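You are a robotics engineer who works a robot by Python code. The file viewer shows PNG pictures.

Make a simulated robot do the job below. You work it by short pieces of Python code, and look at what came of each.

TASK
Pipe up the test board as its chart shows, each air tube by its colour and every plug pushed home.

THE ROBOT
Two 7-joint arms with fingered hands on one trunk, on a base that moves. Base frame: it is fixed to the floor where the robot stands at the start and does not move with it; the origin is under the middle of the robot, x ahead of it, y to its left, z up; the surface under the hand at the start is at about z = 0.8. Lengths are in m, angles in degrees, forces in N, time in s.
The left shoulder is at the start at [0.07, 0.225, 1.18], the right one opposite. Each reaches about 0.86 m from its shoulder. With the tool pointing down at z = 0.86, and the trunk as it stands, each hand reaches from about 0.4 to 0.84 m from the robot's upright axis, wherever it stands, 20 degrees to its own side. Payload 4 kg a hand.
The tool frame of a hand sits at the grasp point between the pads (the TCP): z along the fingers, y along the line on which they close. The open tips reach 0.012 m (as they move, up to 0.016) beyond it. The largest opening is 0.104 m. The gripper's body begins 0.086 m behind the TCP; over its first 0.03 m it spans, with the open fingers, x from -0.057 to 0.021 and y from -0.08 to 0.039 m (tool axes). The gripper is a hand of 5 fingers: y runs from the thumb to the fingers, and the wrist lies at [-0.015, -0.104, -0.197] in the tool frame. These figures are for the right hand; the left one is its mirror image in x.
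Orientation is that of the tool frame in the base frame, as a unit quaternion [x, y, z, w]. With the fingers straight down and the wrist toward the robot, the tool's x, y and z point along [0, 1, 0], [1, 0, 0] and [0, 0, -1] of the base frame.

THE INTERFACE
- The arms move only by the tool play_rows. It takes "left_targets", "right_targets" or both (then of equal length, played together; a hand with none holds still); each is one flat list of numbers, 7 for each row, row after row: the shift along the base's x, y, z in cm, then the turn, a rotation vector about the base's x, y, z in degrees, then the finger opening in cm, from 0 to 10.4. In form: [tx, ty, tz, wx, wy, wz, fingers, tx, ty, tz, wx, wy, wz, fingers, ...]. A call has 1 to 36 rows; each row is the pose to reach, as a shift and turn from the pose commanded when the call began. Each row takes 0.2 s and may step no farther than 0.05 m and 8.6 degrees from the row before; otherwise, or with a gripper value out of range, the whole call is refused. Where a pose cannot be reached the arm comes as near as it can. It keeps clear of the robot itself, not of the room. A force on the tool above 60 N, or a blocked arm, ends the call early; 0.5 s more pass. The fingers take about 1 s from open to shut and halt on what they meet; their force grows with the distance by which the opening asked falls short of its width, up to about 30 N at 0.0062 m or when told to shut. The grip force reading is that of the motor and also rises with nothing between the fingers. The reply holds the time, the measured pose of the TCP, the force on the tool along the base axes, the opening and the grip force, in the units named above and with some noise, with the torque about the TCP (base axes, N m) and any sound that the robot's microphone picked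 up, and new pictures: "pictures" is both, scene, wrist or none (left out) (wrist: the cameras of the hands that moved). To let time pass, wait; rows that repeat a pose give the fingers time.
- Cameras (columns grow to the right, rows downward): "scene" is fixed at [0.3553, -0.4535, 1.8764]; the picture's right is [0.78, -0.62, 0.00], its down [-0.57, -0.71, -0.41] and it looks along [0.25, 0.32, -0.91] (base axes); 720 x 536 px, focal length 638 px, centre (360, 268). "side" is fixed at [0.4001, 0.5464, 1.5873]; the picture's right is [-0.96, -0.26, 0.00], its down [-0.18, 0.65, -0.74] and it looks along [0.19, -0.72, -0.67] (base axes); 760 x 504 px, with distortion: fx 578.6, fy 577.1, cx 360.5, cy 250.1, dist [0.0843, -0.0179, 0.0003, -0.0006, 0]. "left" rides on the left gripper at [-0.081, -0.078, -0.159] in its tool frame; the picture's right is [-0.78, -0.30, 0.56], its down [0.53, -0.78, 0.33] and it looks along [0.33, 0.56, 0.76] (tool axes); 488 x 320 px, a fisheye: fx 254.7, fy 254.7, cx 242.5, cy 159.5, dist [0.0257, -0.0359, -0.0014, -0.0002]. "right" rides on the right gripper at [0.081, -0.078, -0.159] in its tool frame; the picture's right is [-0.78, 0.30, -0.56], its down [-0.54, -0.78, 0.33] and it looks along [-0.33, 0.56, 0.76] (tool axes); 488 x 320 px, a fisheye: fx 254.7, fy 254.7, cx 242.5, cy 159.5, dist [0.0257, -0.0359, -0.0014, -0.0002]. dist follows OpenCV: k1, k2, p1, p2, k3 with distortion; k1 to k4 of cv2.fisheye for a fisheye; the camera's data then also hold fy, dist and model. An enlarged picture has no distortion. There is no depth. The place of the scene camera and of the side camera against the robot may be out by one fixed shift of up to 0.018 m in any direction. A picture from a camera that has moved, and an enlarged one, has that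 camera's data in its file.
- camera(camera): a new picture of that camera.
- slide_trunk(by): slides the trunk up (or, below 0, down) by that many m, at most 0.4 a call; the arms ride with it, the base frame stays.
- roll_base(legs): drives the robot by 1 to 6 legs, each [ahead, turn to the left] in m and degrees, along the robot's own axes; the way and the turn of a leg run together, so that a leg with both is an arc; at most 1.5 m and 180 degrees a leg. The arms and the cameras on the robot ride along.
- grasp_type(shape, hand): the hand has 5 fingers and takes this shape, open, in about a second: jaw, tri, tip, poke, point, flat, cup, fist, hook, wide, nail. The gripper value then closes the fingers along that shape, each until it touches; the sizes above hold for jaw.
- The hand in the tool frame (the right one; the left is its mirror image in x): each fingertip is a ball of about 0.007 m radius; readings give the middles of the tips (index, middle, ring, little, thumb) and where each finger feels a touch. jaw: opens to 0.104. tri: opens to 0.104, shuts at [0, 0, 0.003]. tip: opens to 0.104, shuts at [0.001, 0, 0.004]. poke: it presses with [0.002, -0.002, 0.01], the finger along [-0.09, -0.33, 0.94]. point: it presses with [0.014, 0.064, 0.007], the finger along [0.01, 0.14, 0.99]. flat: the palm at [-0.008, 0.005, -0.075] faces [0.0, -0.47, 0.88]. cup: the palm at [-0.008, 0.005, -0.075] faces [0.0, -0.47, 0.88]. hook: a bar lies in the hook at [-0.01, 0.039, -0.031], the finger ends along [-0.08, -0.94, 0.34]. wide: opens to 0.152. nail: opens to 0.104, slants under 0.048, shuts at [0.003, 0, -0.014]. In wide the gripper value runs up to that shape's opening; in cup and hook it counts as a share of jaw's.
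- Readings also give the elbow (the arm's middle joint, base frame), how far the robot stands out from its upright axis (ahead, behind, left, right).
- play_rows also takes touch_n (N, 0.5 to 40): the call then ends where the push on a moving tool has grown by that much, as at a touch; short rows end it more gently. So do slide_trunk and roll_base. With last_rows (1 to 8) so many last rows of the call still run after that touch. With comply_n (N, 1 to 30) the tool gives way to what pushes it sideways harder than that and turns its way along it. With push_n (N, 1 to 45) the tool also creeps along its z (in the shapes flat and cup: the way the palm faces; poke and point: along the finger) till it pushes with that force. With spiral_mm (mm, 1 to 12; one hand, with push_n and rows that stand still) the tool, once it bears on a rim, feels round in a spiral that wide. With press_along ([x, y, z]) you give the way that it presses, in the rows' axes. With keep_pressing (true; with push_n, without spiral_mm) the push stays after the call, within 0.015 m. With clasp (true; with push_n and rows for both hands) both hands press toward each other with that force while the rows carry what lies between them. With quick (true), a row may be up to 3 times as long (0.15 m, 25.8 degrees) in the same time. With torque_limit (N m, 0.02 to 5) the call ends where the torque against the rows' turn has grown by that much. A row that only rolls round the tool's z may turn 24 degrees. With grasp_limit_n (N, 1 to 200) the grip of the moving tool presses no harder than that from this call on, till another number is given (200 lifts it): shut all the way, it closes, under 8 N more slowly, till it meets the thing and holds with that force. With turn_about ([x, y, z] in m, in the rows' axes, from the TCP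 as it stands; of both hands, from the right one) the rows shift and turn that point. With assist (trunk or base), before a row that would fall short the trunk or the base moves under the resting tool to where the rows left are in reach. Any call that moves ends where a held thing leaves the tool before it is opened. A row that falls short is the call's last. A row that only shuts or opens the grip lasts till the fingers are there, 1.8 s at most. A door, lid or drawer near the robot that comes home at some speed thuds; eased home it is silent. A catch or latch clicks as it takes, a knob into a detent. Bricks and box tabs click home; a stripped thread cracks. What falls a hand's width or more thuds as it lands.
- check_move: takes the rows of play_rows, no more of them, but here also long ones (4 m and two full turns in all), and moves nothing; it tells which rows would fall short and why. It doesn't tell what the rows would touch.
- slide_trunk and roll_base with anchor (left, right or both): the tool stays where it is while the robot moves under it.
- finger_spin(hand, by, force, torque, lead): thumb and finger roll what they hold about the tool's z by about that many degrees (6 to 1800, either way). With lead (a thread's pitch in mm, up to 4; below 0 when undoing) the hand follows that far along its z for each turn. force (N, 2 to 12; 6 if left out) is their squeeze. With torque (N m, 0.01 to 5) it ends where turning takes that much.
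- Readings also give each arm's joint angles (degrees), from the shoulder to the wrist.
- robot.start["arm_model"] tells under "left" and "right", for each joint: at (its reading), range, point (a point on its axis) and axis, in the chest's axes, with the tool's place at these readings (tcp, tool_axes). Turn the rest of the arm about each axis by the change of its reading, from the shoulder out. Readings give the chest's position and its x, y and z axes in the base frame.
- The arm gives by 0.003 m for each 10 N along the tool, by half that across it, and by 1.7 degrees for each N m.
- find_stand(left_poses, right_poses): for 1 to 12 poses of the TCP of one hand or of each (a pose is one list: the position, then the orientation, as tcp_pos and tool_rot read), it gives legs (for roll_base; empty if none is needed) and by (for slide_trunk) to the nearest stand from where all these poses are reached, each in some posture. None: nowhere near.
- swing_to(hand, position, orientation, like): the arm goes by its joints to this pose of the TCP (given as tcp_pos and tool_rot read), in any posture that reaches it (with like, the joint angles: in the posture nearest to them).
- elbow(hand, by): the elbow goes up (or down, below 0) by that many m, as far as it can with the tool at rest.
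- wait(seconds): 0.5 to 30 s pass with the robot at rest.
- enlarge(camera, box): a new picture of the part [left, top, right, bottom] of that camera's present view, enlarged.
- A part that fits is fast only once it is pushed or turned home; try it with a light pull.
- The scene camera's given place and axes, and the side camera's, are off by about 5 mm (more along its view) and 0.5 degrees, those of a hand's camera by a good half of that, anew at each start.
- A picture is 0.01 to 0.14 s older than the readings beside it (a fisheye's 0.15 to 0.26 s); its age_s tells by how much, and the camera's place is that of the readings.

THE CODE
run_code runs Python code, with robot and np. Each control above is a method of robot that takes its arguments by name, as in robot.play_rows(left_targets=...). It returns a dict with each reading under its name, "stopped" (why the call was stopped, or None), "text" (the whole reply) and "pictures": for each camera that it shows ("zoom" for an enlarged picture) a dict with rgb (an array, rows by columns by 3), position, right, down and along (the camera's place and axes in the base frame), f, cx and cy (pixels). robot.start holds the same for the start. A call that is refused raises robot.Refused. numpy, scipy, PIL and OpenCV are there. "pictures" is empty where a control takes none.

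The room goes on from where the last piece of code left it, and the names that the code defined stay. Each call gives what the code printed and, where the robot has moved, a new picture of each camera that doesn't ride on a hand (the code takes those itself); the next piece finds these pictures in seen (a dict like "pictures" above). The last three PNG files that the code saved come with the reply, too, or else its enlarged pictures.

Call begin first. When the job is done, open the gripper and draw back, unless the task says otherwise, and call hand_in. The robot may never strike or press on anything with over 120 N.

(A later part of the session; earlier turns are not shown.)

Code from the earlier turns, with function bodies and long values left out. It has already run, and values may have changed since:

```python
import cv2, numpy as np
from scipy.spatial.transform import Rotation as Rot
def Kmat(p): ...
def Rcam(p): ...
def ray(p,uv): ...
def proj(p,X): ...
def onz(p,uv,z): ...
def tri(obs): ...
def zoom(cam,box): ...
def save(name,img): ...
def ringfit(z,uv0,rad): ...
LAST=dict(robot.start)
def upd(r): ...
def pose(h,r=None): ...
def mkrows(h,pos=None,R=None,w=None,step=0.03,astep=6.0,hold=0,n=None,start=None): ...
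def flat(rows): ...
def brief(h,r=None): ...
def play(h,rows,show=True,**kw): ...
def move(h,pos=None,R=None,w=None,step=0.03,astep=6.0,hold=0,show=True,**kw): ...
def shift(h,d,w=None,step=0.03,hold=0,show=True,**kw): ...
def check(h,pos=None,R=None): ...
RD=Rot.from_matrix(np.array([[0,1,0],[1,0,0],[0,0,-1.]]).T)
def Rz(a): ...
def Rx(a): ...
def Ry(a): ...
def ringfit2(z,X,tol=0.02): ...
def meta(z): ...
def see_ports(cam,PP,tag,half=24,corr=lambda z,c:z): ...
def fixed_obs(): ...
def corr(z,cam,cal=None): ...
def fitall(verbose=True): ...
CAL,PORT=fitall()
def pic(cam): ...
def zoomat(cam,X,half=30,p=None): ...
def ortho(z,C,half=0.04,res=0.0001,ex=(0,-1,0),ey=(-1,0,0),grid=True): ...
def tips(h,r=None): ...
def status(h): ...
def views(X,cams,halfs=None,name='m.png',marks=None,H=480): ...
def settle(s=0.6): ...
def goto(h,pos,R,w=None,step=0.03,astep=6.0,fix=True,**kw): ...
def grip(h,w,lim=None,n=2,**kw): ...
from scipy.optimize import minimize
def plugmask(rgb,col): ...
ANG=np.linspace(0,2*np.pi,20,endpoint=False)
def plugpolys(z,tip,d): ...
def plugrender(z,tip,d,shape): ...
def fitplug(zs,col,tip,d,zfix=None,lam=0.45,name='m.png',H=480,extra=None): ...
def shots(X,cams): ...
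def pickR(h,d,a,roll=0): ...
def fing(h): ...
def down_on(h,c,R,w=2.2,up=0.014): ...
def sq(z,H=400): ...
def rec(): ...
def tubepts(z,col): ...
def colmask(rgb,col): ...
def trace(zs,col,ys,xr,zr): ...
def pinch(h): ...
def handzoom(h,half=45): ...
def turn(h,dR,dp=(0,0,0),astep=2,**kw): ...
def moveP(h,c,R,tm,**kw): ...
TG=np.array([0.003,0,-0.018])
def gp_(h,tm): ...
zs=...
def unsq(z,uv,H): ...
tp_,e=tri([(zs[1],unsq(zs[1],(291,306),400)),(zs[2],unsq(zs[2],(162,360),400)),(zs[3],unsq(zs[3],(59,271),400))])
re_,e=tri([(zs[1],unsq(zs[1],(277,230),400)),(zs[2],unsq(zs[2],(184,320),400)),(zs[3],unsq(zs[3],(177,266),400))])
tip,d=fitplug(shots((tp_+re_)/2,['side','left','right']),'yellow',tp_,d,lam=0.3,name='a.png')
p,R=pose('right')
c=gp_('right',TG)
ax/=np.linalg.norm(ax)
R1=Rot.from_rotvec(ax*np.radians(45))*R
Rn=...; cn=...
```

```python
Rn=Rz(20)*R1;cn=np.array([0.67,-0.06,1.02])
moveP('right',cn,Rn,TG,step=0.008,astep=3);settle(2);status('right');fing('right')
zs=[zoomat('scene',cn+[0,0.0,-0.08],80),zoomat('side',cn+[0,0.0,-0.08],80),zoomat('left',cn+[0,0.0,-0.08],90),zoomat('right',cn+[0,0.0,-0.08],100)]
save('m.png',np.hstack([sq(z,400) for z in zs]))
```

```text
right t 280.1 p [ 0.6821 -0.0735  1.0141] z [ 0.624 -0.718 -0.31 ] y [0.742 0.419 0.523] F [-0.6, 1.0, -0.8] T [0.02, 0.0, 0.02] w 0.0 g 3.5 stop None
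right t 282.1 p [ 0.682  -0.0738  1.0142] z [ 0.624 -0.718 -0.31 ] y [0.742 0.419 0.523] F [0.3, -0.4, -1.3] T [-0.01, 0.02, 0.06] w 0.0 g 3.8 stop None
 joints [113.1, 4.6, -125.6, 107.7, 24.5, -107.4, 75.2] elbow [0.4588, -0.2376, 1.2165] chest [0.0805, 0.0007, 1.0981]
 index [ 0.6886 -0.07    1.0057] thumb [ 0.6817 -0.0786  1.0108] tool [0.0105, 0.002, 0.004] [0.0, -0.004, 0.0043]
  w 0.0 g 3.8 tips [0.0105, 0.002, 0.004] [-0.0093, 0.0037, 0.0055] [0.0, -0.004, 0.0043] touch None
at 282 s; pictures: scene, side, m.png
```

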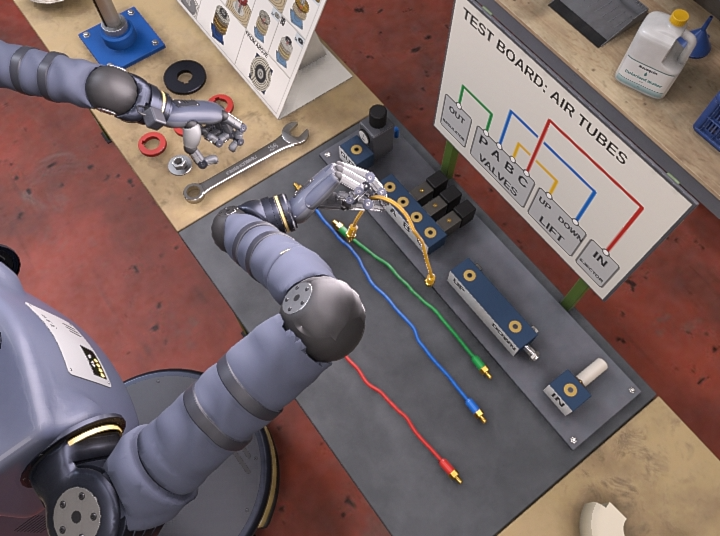

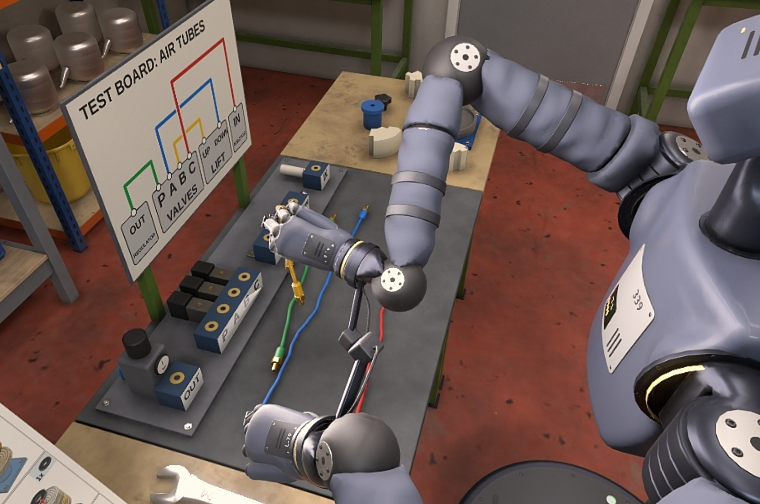

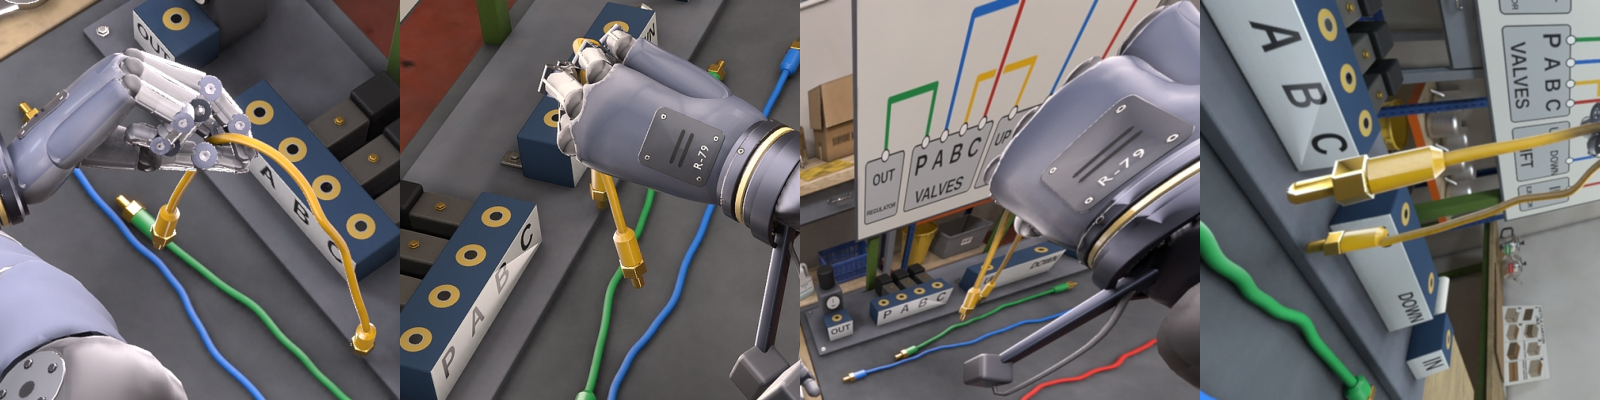

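```python
tp_,e=tri([(zs[0],unsq(zs[0],(160,246),400)),(zs[1],unsq(zs[1],(238,284),400)),(zs[3],unsq(zs[3],(88,192),400))]);print(tp_,e)
ims=[]
for i in range(3):
    settle(2);z3=shots(tp_+[0,0,0.025],['scene','side','right'])
    tip,d=fitplug(z3,'yellow',tp_,[0,0,-1],lam=0.3,name='abc'[i]+'.png',H=400)
```

```text
[ 0.6451 -0.0451  0.883 ] [0.1, 2.0, 2.0]
plug tip [ 0.6419 -0.043   0.8861] dir [-0.224  0.091 -0.97 ] score 463
plug tip [ 0.6425 -0.0433  0.8858] dir [-0.203  0.087 -0.975] score 462
plug tip [ 0.642  -0.0428  0.8857] dir [-0.21   0.096 -0.973] score 450
at 294 s; pictures: scene, side, a.png, b.png, c.png
```

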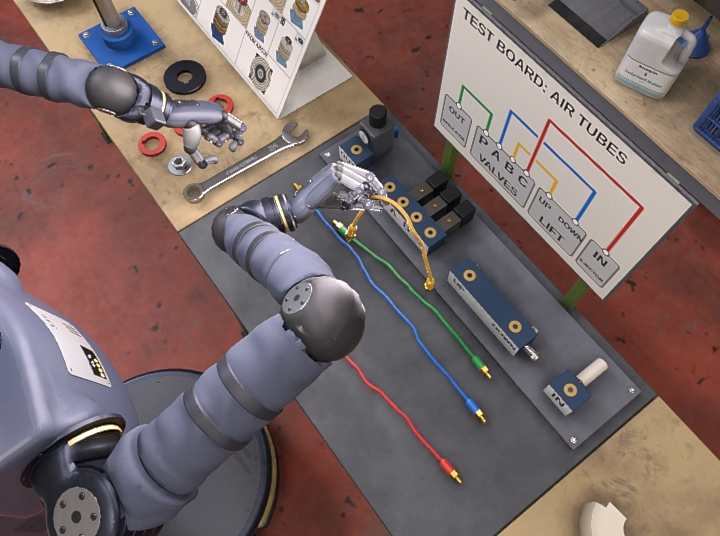

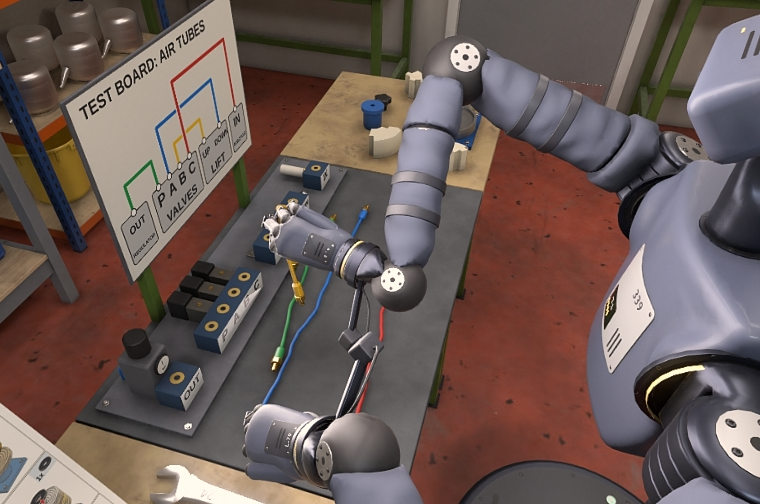

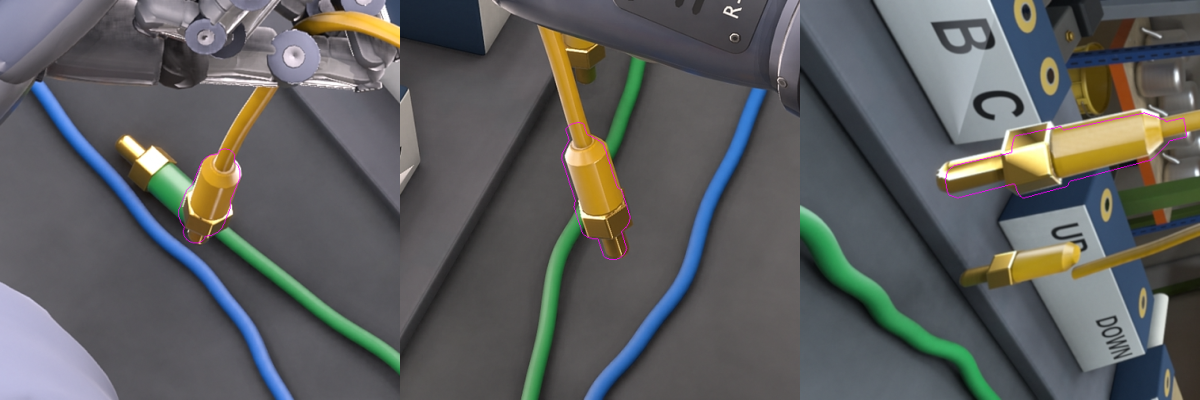

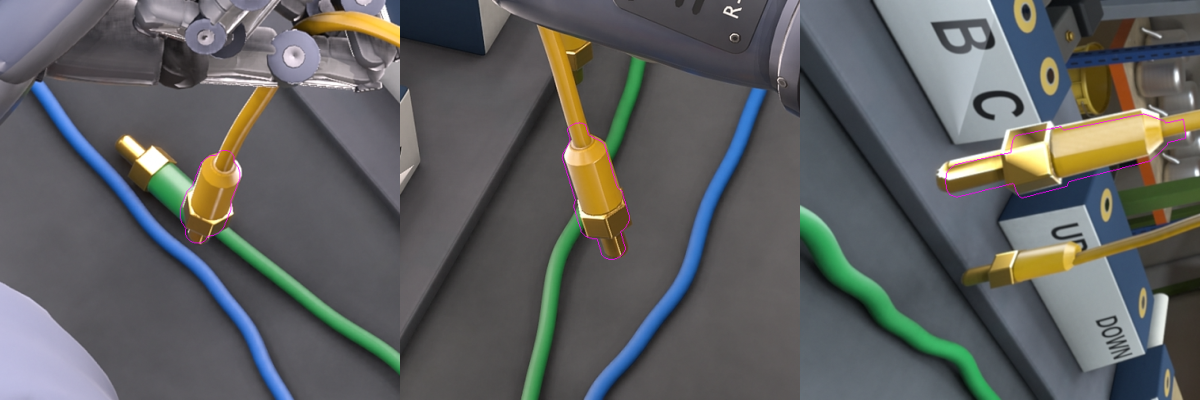

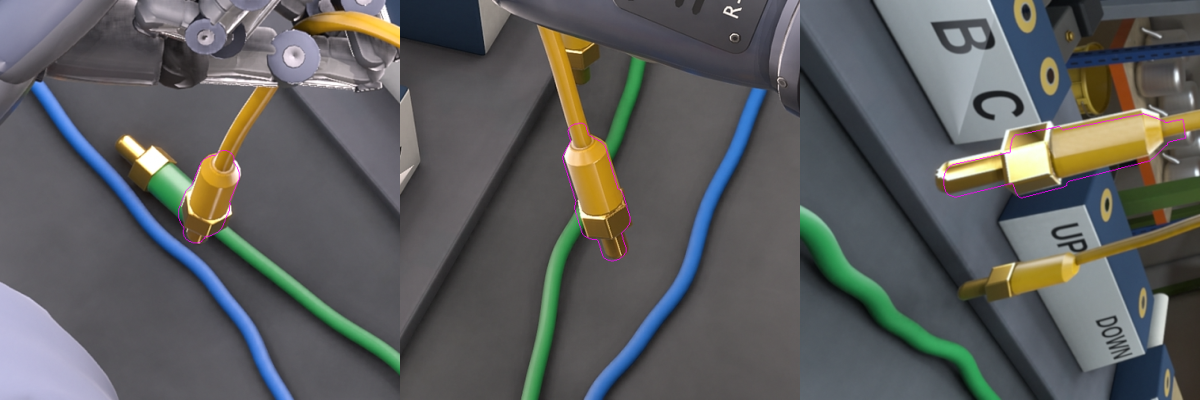

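```python
def upright(h,d,gain,tm,cn,yaw=0,target=(0,0,-1)):
    p,R=pose(h);t=np.array(target,float);ax=np.cross(d,t);an=np.arcsin(np.linalg.norm(ax));ax/=np.linalg.norm(ax)
    Rn=Rz(yaw)*Rot.from_rotvec(ax*an*gain)*R
    print(check(h,np.array(cn)-Rn.apply(tm),Rn).split('\n')[0][:200])
    return Rn
cn=np.array([0.69,-0.07,1.04])
Rn=upright('right',d,1.6,TG,cn,yaw=0)
moveP('right',cn,Rn,TG,step=0.008,astep=3);settle(2);status('right');fing('right')
z3=shots(cn+[-0.005,0.005,-0.115],['scene','side','right'])
tip,d=fitplug(z3,'yellow',cn+[-0.005,0.005,-0.138],[0,0,-1],lam=0.3,name='a.png',H=450)
```

```text
every row is in reach
right t 296.3 p [ 0.7004 -0.0854  1.0436] z [ 0.675 -0.737  0.028] y [0.533 0.514 0.672] F [-0.3, -0.5, -1.0] T [0.0, -0.05, 0.0] w 0.0 g 3.7 stop None
right t 298.3 p [ 0.7002 -0.0852  1.0436] z [ 0.674 -0.738  0.028] y [0.535 0.514 0.671] F [0.5, 0.0, -0.2] T [0.0, -0.02, 0.0] w 0.0 g 4.0 stop None
 joints [114.8, -4.1, -141.4, 101.9, 16.4, -115.2, 84.0] elbow [0.4524, -0.19, 1.2238] chest [0.0801, -0.0002, 1.0974]
 index [ 0.7093 -0.0825  1.0373] thumb [ 0.701  -0.0904  1.041 ] tool [0.0105, 0.002, 0.004] [0.0, -0.004, 0.0043]
  w 0.0 g 4.0 tips [0.0105, 0.002, 0.004] [-0.0091, 0.0013, 0.0041] [0.0, -0.004, 0.0043] touch None
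plug tip [ 0.6821 -0.0407  0.9093] dir [-0.132  0.216 -0.967] score 340
at 298 s; pictures: scene, side, a.png
```

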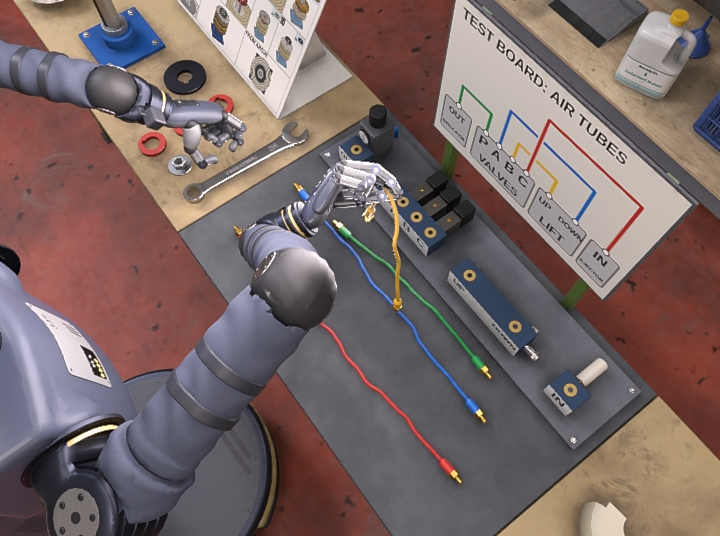

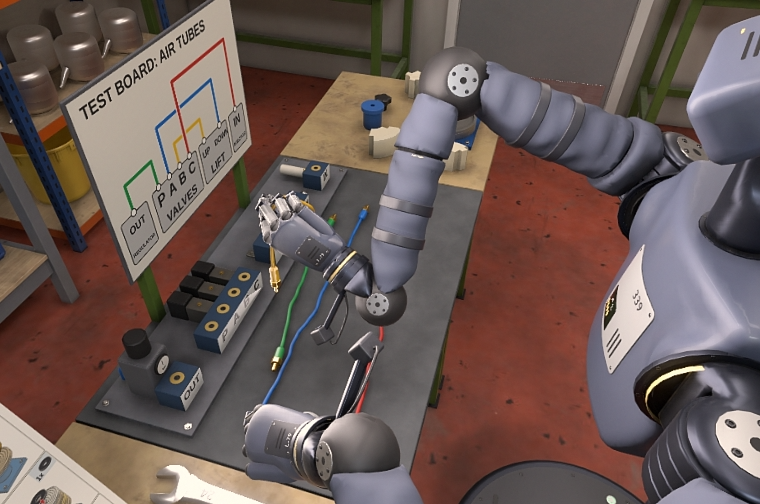

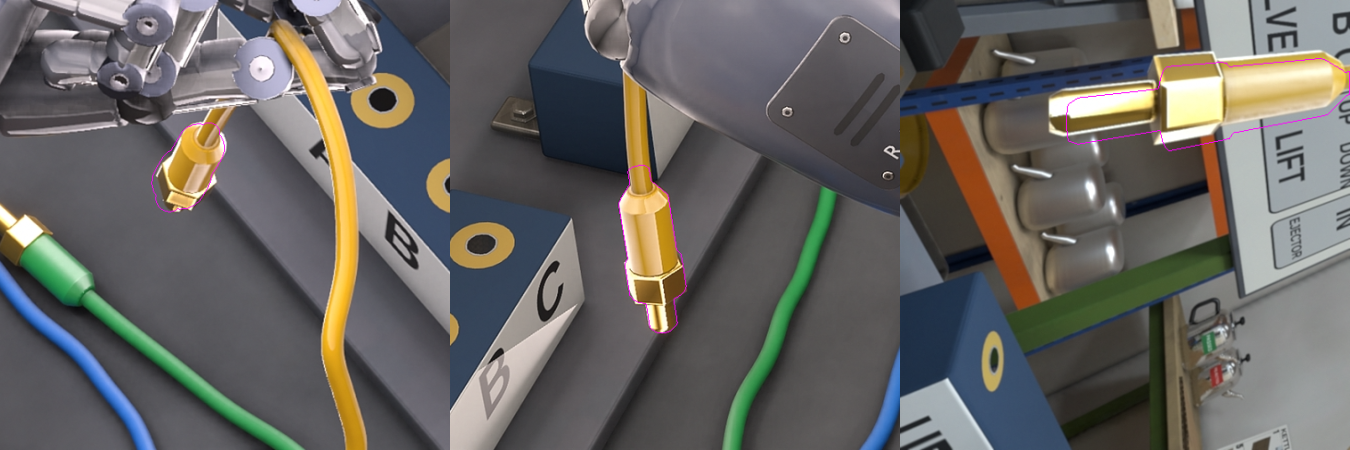

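```python
p,R=pose('right');dl=PORT['B']+[0,0,0.015]-tip
print('cam',p+dl+R.apply([0.081,-0.078,-0.159]),'wrist',p+dl+R.apply([-0.015,-0.104,-0.197]))
print(check('right',p+dl,R))
shift('right',[dl[0],dl[1],0],step=0.008);shift('right',[0,0,dl[2]],step=0.006);settle(1);status('right')
move('left',[0.70,0.14,0.92],Rz(-10)*Rx(-40)*RD,step=0.02);settle(1)
z3=shots(PORT['B']+[0,0,0.03],['scene','side','right','left'])
tip,d=fitplug(z3,'yellow',tip+dl,d,lam=0.3,name='a.png',H=400,extra=PORT['B'])
```

```text
cam [ 0.6906 -0.003   0.8813] wrist [ 0.6021 -0.0303  0.9339]
every row is in reach
right fingertips at the last pose, as now bent (base frame): [[0.806, -0.114, 0.992], [0.797, -0.123, 1.007], [0.739, -0.084, 1.011], [0.73, -0.085, 1.019], [0.798, -0.121, 0.996]]
right t 302.4 p [ 0.7981 -0.1154  1.043 ] z [ 0.674 -0.738  0.025] y [0.535 0.511 0.673] F [0.2, -0.4, -0.1] T [0.0, 0.0, -0.03] w 0.0 g 4.0 stop None
right t 304.3 p [ 0.7973 -0.1158  0.9987] z [ 0.676 -0.737  0.029] y [0.533 0.515 0.671] F [0.5, -0.1, -0.8] T [0.03, -0.02, -0.03] w 0.0 g 4.1 stop None
right t 305.3 p [ 0.7972 -0.116   0.9985] z [ 0.676 -0.737  0.029] y [0.533 0.515 0.671] F [0.1, 0.2, -0.2] T [0.03, 0.0, -0.02] w 0.0 g 4.3 stop None
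 joints [88.1, 12.0, -117.6, 79.5, -21.2, -97.6, 62.4] elbow [0.4784, -0.2737, 1.079] chest [0.0802, 0.0004, 1.0978]
 index [ 0.8063 -0.1133  0.9922] thumb [ 0.798  -0.1212  0.9959] tool [0.0105, 0.002, 0.004] [0.0, -0.004, 0.0043]
left t 307.4 p [0.7002 0.1401 0.9186] z [-0.114 -0.632 -0.766] y [ 0.983 -0.182  0.003] F [0.1, -1.1, -0.2] T [-0.03, 0.0, -0.01] w 0.0242 g 0.0 stop None
plug tip [ 0.7797 -0.0744  0.8635] dir [-0.135  0.21  -0.968] score 545
at 308 s; pictures: scene, side, a.png
```

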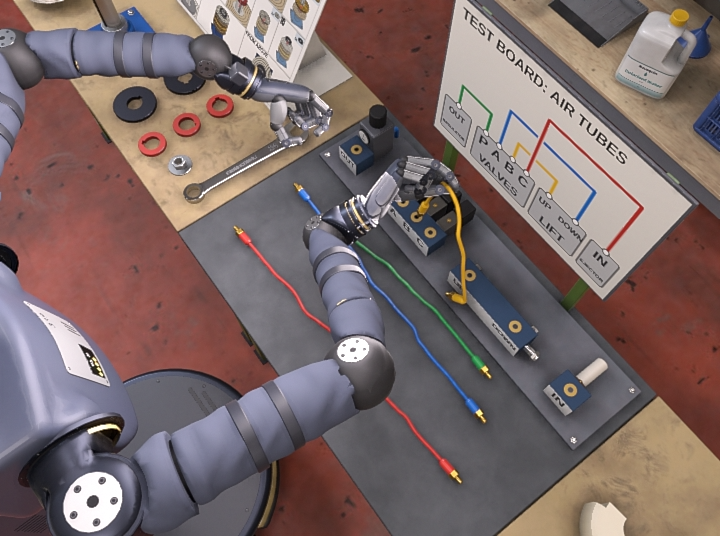

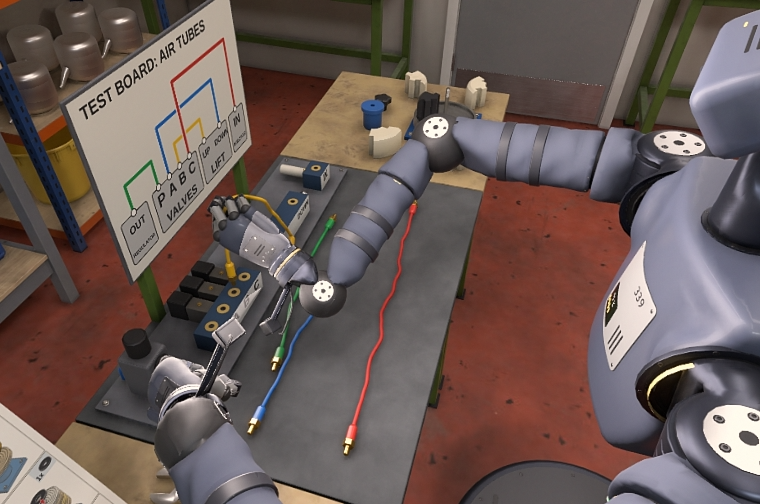

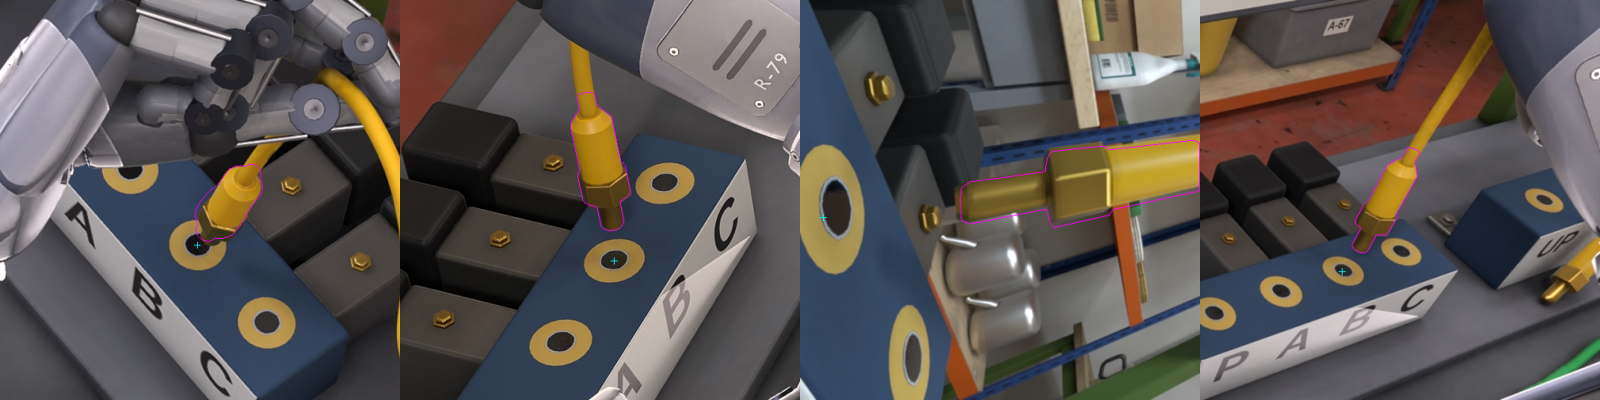

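```python
dl=PORT['B']+[0,0,0.003]-tip
shift('right',dl,step=0.003);settle(1)
z3=shots(PORT['B']+[0,0,0.02],['scene','side','right','left'])
tip,d=fitplug([z3[0],z3[1],z3[3]],'yellow',tip+dl,d,lam=0.3,name=None)
save('a.png',np.hstack([sq(z,400) for z in z3]))
dl=PORT['B']+[0,0,0.002]-tip;print(dl)
if np.abs(dl[:2]).max()<0.003:
    shift('right',dl,step=0.002);settle(0.6)
    shift('right',[0,0,-0.008],step=0.002);settle(1)
    z3=shots(PORT['B']+[0,0,0.02],['scene','side','right','left'])
    save('b.png',np.hstack([sq(z,400) for z in z3]))
```

```text
right t 309.8 p [ 0.7993 -0.1122  0.9879] z [ 0.675 -0.737  0.028] y [0.533 0.514 0.672] F [0.3, -0.4, -0.5] T [0.02, 0.01, -0.03] w 0.0 g 4.2 stop None
plug tip [ 0.7795 -0.0727  0.8516] dir [-0.141  0.167 -0.976] score 585
[ 0.0005  0.0014 -0.0008]
right t 311.2 p [ 0.7988 -0.1108  0.9856] z [ 0.675 -0.737  0.028] y [0.533 0.514 0.672] F [-0.2, 0.0, 1.0] T [0.02, -0.01, 0.01] w 0.0 g 4.1 stop None
right t 313.1 p [ 0.7984 -0.1124  0.9799] z [ 0.674 -0.739  0.028] y [0.533 0.512 0.674] F [0.9, -0.1, 2.1] T [0.07, 0.02, 0.02] w 0.0 g 3.9 stop None
at 314 s; pictures: scene, side, a.png, b.png
```

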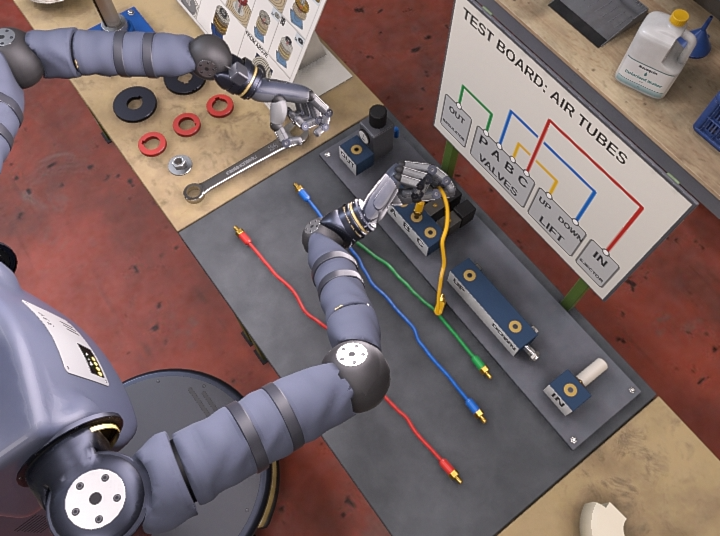

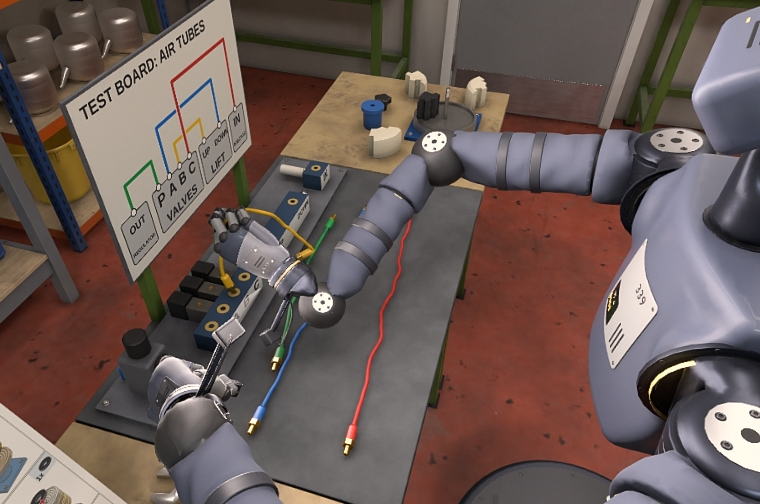

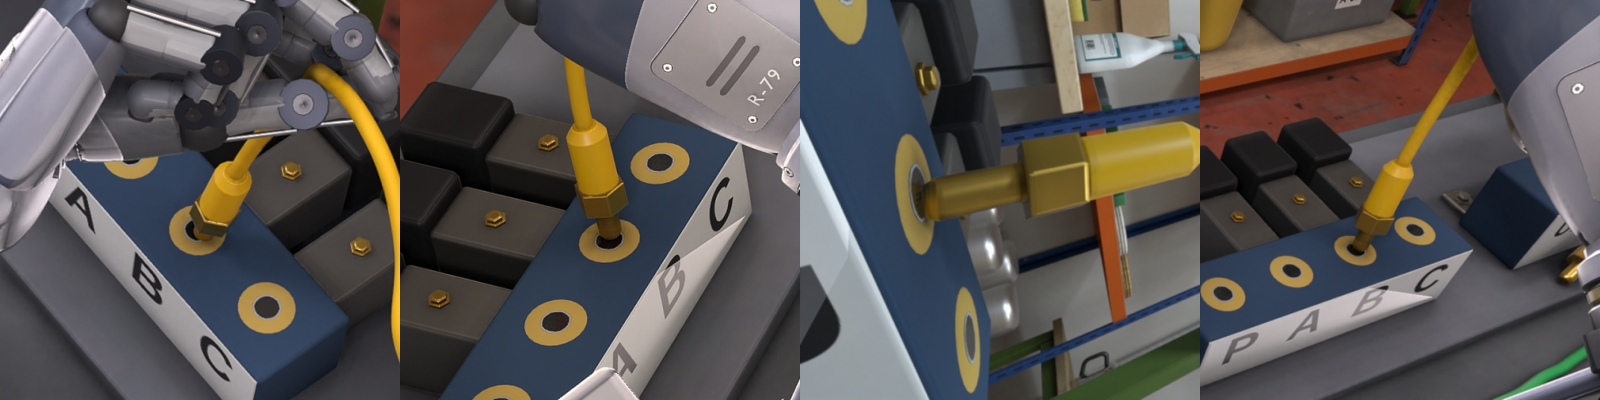

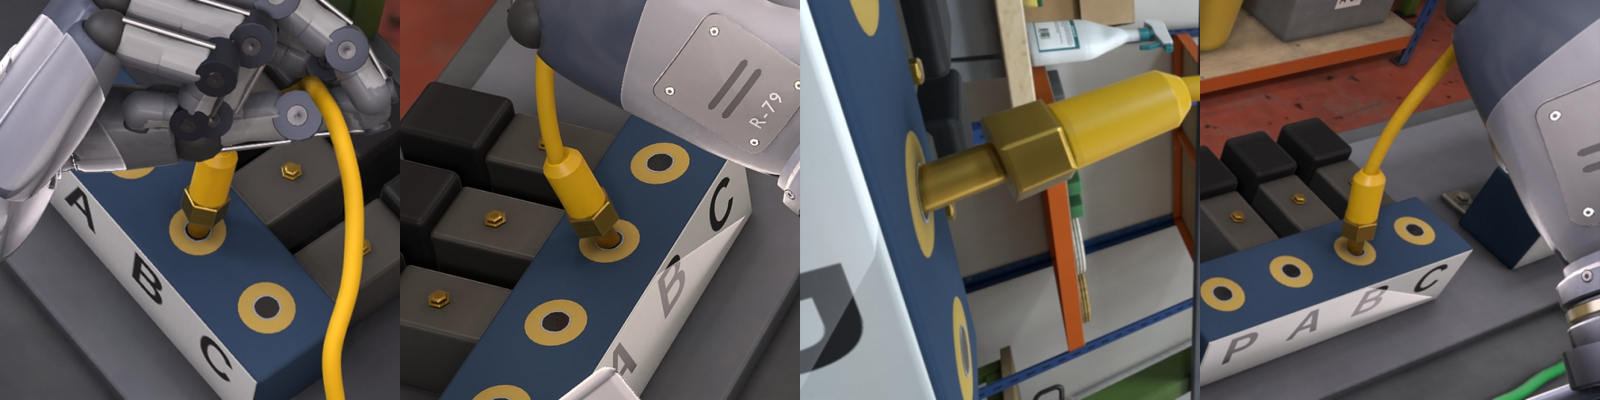

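```python
def look(port,col,t0,d0,name='a.png',cams=('scene','side','right','left'),use=(0,1,3),lam=0.3):
    z3=shots(PORT[port]+[0,0,0.02],cams)
    t,dd=fitplug([z3[i] for i in use],col,t0,d0,lam=lam,name=None)
    out=[]
    for z in z3:
        im=z['rgb'].copy();cs,_=cv2.findContours(plugrender(z,t,dd,im.shape[:2]),cv2.RETR_EXTERNAL,cv2.CHAIN_APPROX_NONE)
        cv2.drawContours(im,cs,-1,(255,0,255),1);q=dict(z);q['rgb']=im;out.append(sq(q,400))
    if name: save(name,np.hstack(out))
    print('  tip-port mm',((t-PORT[port])*1000).round(1));return t,dd
tip,d=look('B','yellow',PORT['B']+[0,0,-0.002],[-0.3,0,-1])
print(gp_('right',TG)-PORT['B'],LAST['right_mean force'])
```

```text
plug tip [ 0.775  -0.0674  0.8463] dir [-0.389  0.084 -0.917] score 584
  tip-port mm [-5.   3.9 -2.5]
[ 0.0076 -0.0263  0.1282] [0.2, -0.34, 1.1]
at 315 s; pictures: a.png
```

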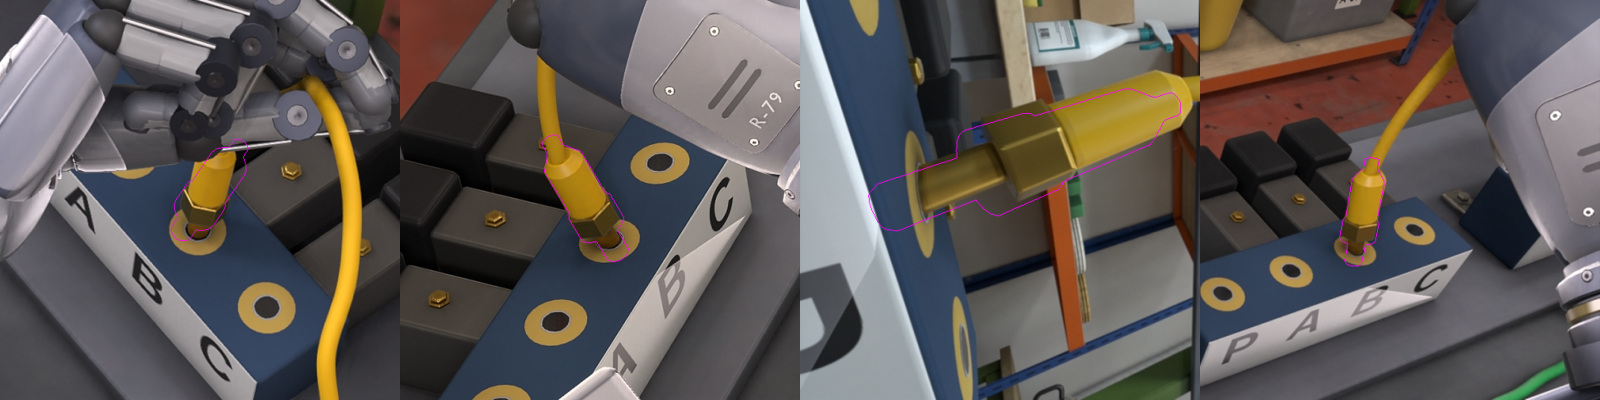

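```python
def ringpoly(z,X,r=0.0115):
    return np.round(proj(z,X+r*np.c_[np.cos(ANG),np.sin(ANG),0*ANG])).astype(np.int32)
def fitin(zs,col,port,depth,d,lam=0.3):
    # plug whose stem passes through the port's mouth: depth and lean are fitted
    P=PORT[port];Ws=[]
    for z in zs:
        m=plugmask(z['rgb'],col).astype(np.float32);sc=z['f']/np.dot(P-z['position'],z['along'])/1000
        w=m*(1+lam)-lam
        for k in PORT: cv2.fillConvexPoly(w,ringpoly(z,PORT[k]),0)
        Ws.append(cv2.GaussianBlur(w,(0,0),max(1,0.3*sc))/sc**2)
    def un(x):
        dd=np.array([x[1]*0.04,x[2]*0.04,-1]);dd/=np.linalg.norm(dd);return P+dd*x[0]/1000,dd
    def cost(x):
        t,dd=un(x);return -sum(float(w[plugrender(z,t,dd,w.shape)>0].sum()) for z,w in zip(zs,Ws))
    x=np.array([depth,-d[0]/d[2]/0.04,-d[1]/d[2]/0.04])
    for s in(4,1.5,0.6):
        o=minimize(cost,x,method='Nelder-Mead',options=dict(initial_simplex=np.vstack([x,x+np.eye(3)*s]),xatol=0.04,fatol=0.3,maxfev=200));x=o.x
    t,dd=un(x);print(port,'depth mm',round(x[0],1),'dir',dd.round(3));return x[0],dd
def lookin(port,col,depth=3,d0=(0,0,-1),name='a.png',cams=('scene','side','right','left'),use=(0,1,3),lam=0.3):
    z3=shots(PORT[port]+[0,0,0.02],cams)
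    dep,dd=fitin([z3[i] for i in use],col,port,depth,d0,lam);t=PORT[port]+dd*dep/1000
    out=[]
    for z in z3:
        im=z['rgb'].copy();cs,_=cv2.findContours(plugrender(z,t,dd,im.shape[:2]),cv2.RETR_EXTERNAL,cv2.CHAIN_APPROX_NONE)
        cv2.drawContours(im,cs,-1,(255,0,255),1);q=dict(z);q['rgb']=im;out.append(sq(q,400))
    if name: save(name,np.hstack(out))
    return dep,dd
dep,d=lookin('B','yellow',1,[-0.35,0,-1],name=None)
shift('right',[-0.012,0.003,0.003],step=0.002);settle(1);print(LAST['right_mean force'])
dep,d=lookin('B','yellow',dep,d)
```

```text
B depth mm -1.0 dir [-0.218 -0.086 -0.972]
right t 317.3 p [ 0.7855 -0.1095  0.9818] z [ 0.675 -0.737  0.028] y [0.533 0.514 0.672] F [-0.2, -0.9, 0.5] T [0.02, 0.03, -0.01] w 0.0 g 3.5 stop None
[0.07, -0.09, -0.25]
B depth mm -4.6 dir [ 0.197 -0.076 -0.977]
at 318 s; pictures: scene, side, a.png
```

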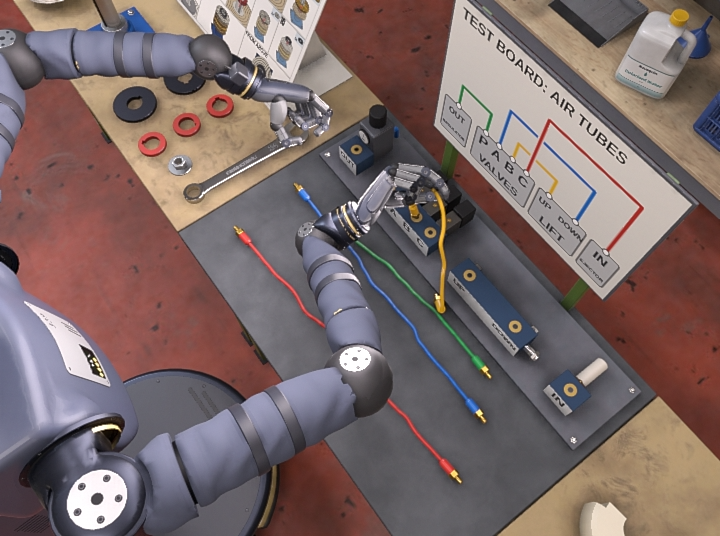

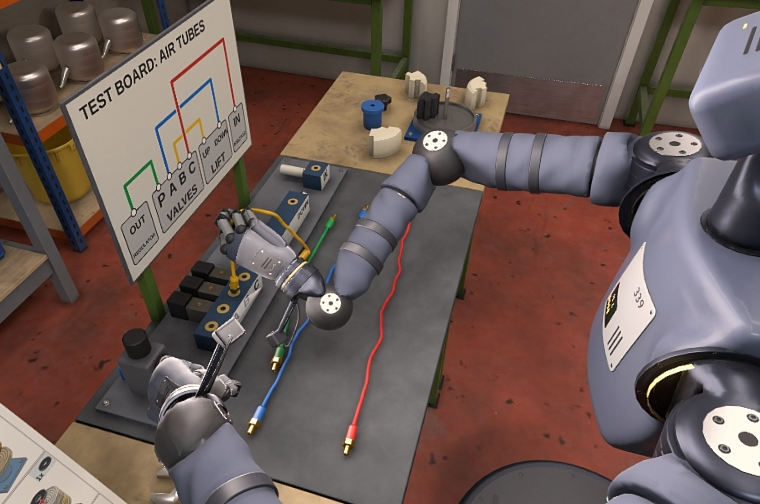

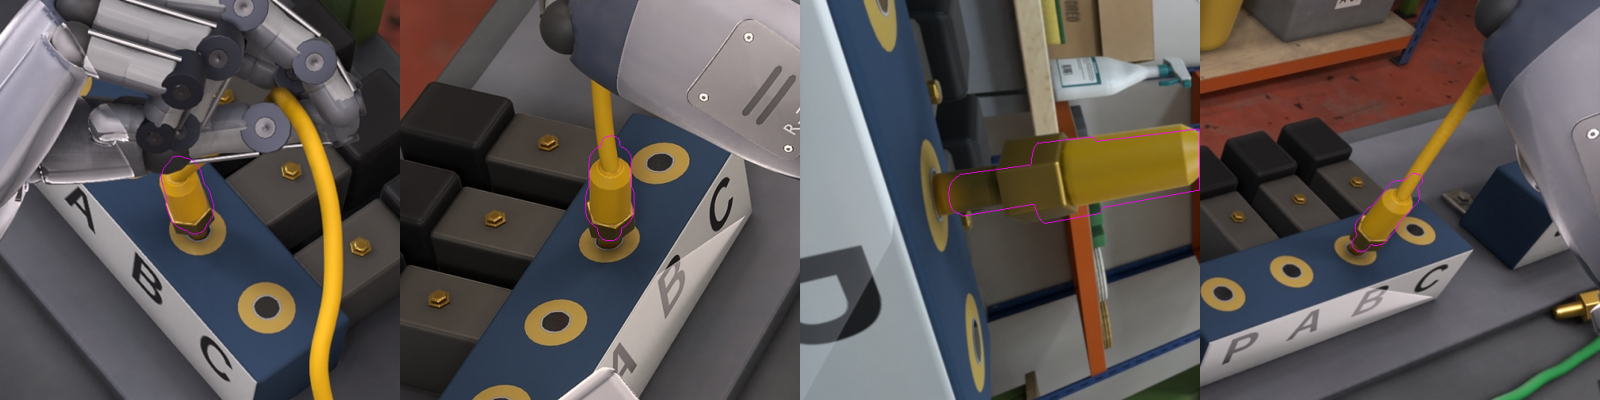

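```python
rows=[]
for i in range(30):
    a=2*np.pi*i/10;k=min(1,(i+1)/4)*min(1,(30-i-1)/5)
    rows.append([0.3*min(1,(i+1)/4)+0.6*k*np.sin(a),0.5*min(1,(i+1)/4)+0.5*k*np.cos(a),-0.6*(i+1)/30,0,0,0,0])
play('right',rows);settle(1);print(LAST['right_mean force'])
z3=shots(PORT['B']+[0,0,0.02],['scene','side','right','left'])
save('b.png',np.hstack([sq(z,400) for z in z3]))
```

```text
right t 324.5 p [ 0.7878 -0.105   0.9753] z [ 0.675 -0.737  0.028] y [0.533 0.514 0.672] F [0.9, -0.5, -0.5] T [0.0, -0.03, 0.0] w 0.0 g 4.8 stop None
[0.37, 0.08, -0.29]
at 326 s; pictures: scene, side, b.png
```

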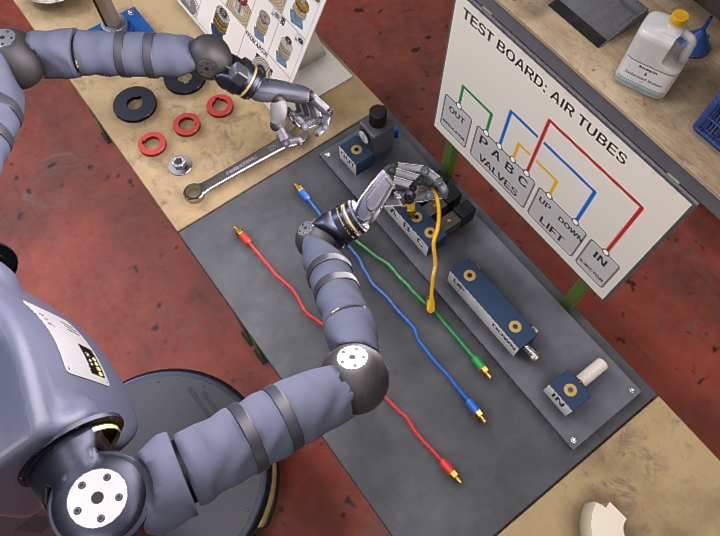

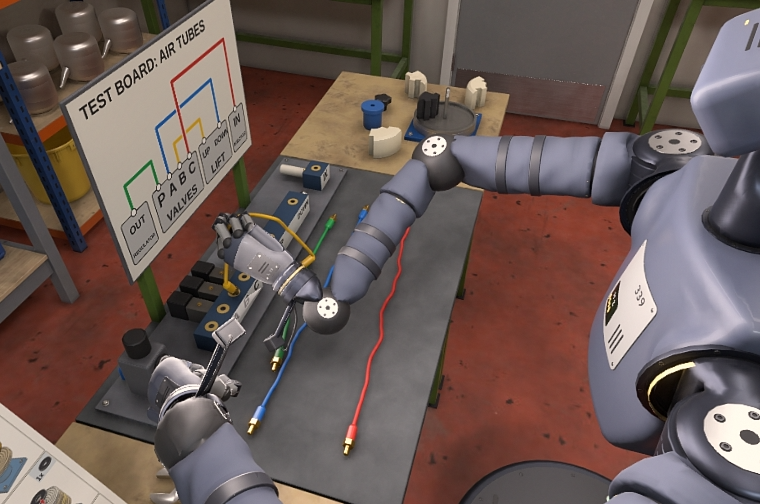

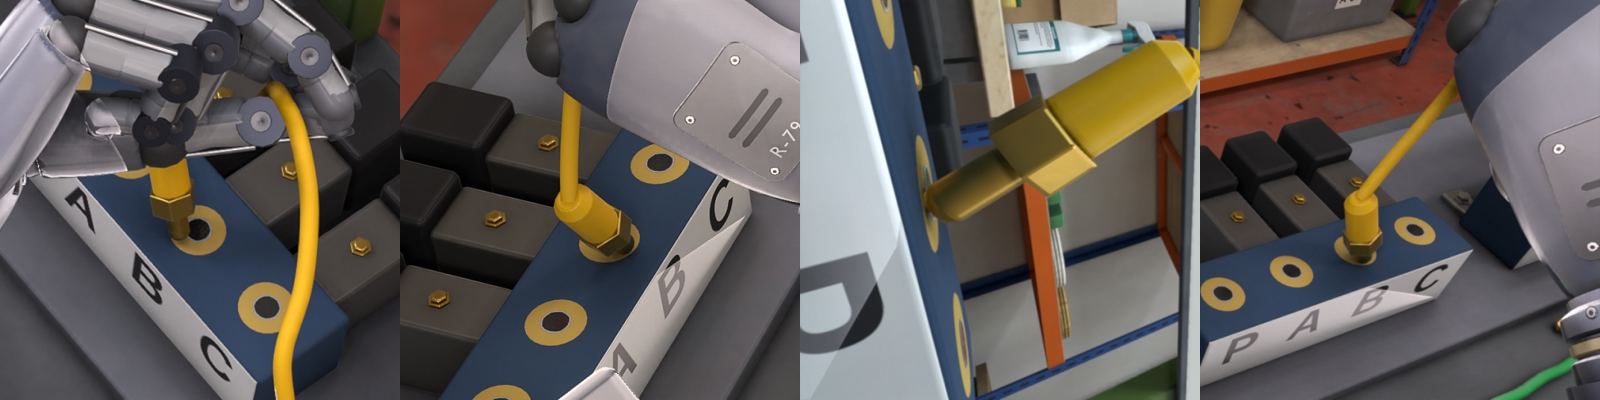

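```python
shift('right',[0,0,0.05],step=0.008);settle()
move('left',[0.62,0.22,0.95],Rx(-25)*RD,step=0.02)
moveP('right',[0.64,-0.14,1.02],Rz(10)*Rx(-35)*RD,TG,step=0.012,astep=4);settle()
moveP('right',[0.60,-0.14,0.99],Rz(-15)*Rx(15)*RD,TG,step=0.012,astep=4);settle(1)
save('a.png',np.hstack([sq(zoomat(c,[0.6,-0.14,0.88],130),500) for c in('scene','side','left')]))
```

```text
right t 327.2 p [ 0.7899 -0.104   1.0243] z [ 0.675 -0.737  0.028] y [0.533 0.514 0.672] F [0.3, -0.3, -0.7] T [0.03, 0.0, -0.02] w 0.0 g 3.6 stop None
left t 329.5 p [0.621  0.2198 0.9506] z [-0.002 -0.422 -0.906] y [ 1.     0.001 -0.003] F [0.3, -1.5, -0.4] T [0.01, 0.01, 0.0] w 0.0242 g 0.1 stop None
right t 333.4 p [ 0.6429 -0.1522  1.0084] z [ 0.098 -0.567 -0.818] y [ 0.985  0.175 -0.004] F [0.7, -0.6, -0.2] T [0.02, 0.0, 0.0] w 0.0 g 4.4 stop None
right t 337.1 p [ 0.6009 -0.1391  0.9721] z [ 0.069  0.25  -0.966] y [ 0.965 -0.263  0.001] F [0.2, 0.7, -0.4] T [-0.01, 0.0, 0.0] w 0.0 g 3.7 stop None
at 338 s; pictures: scene, side, a.png
```

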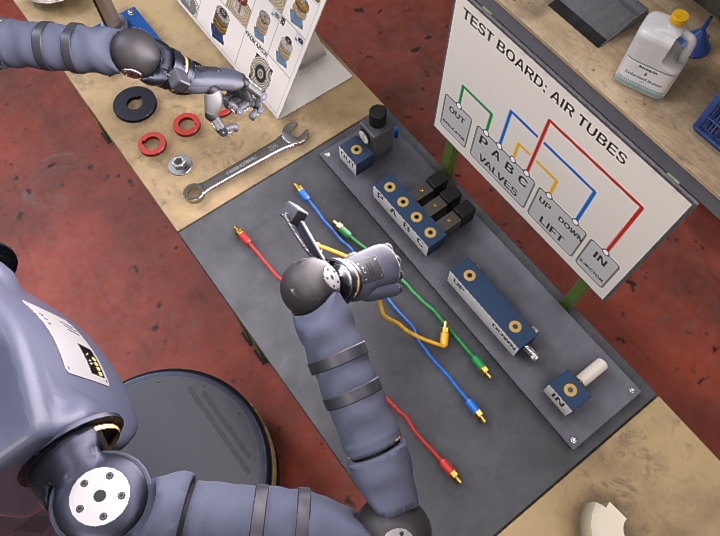

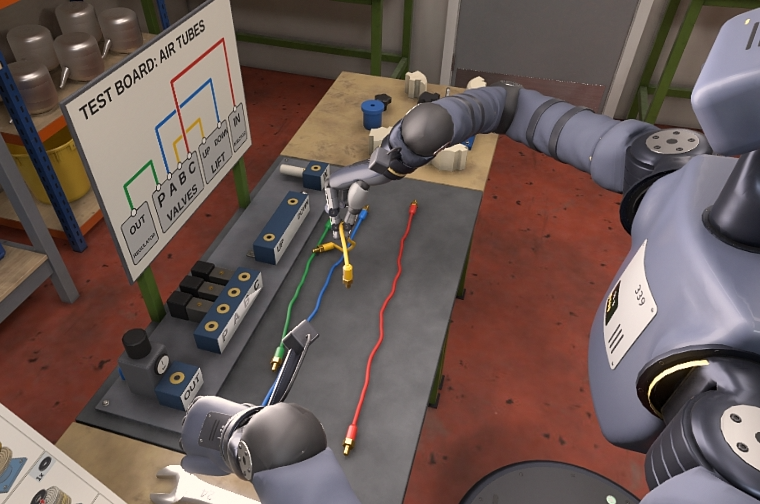

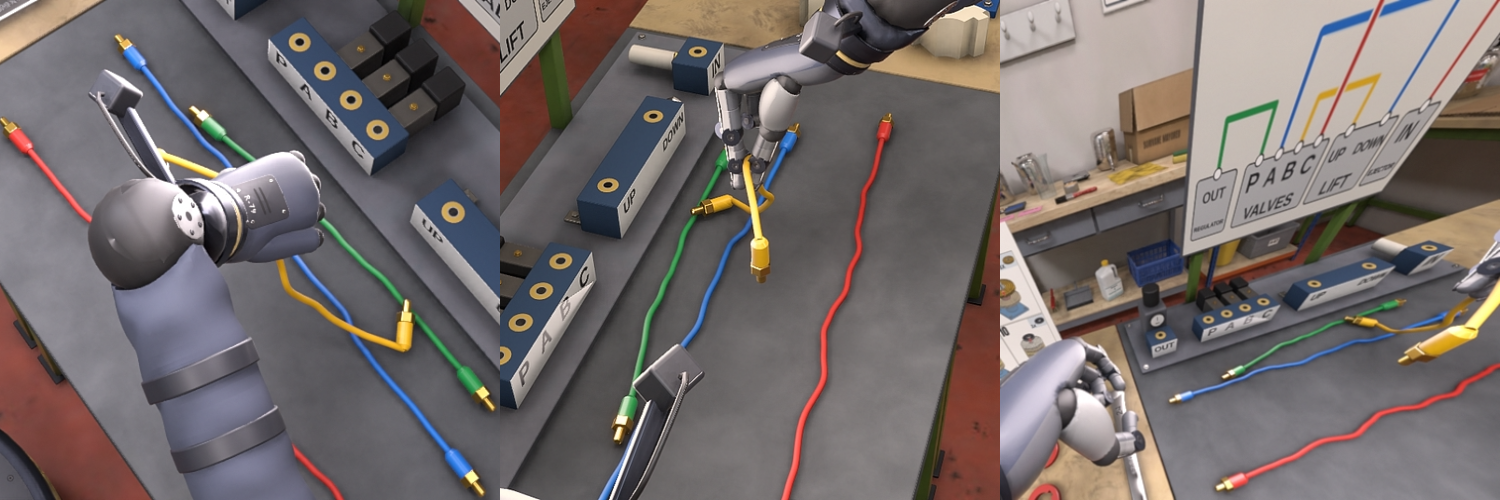

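```python
moveP('right',[0.60,-0.17,1.10],Rz(-15)*Rx(5)*RD,TG,step=0.012,astep=4);settle(2)
save('a.png',np.hstack([sq(zoomat(c,[0.6,-0.18,0.95],130),500) for c in('scene','side','left')]))
```

```text
right t 341.9 p [ 0.5991 -0.1729  1.0826] z [ 0.024  0.087 -0.996] y [ 0.966 -0.26   0.001] F [-0.6, 1.5, 0.3] T [-0.02, 0.0, 0.01] w 0.0 g 4.4 stop None
at 344 s; pictures: scene, side, a.png
```

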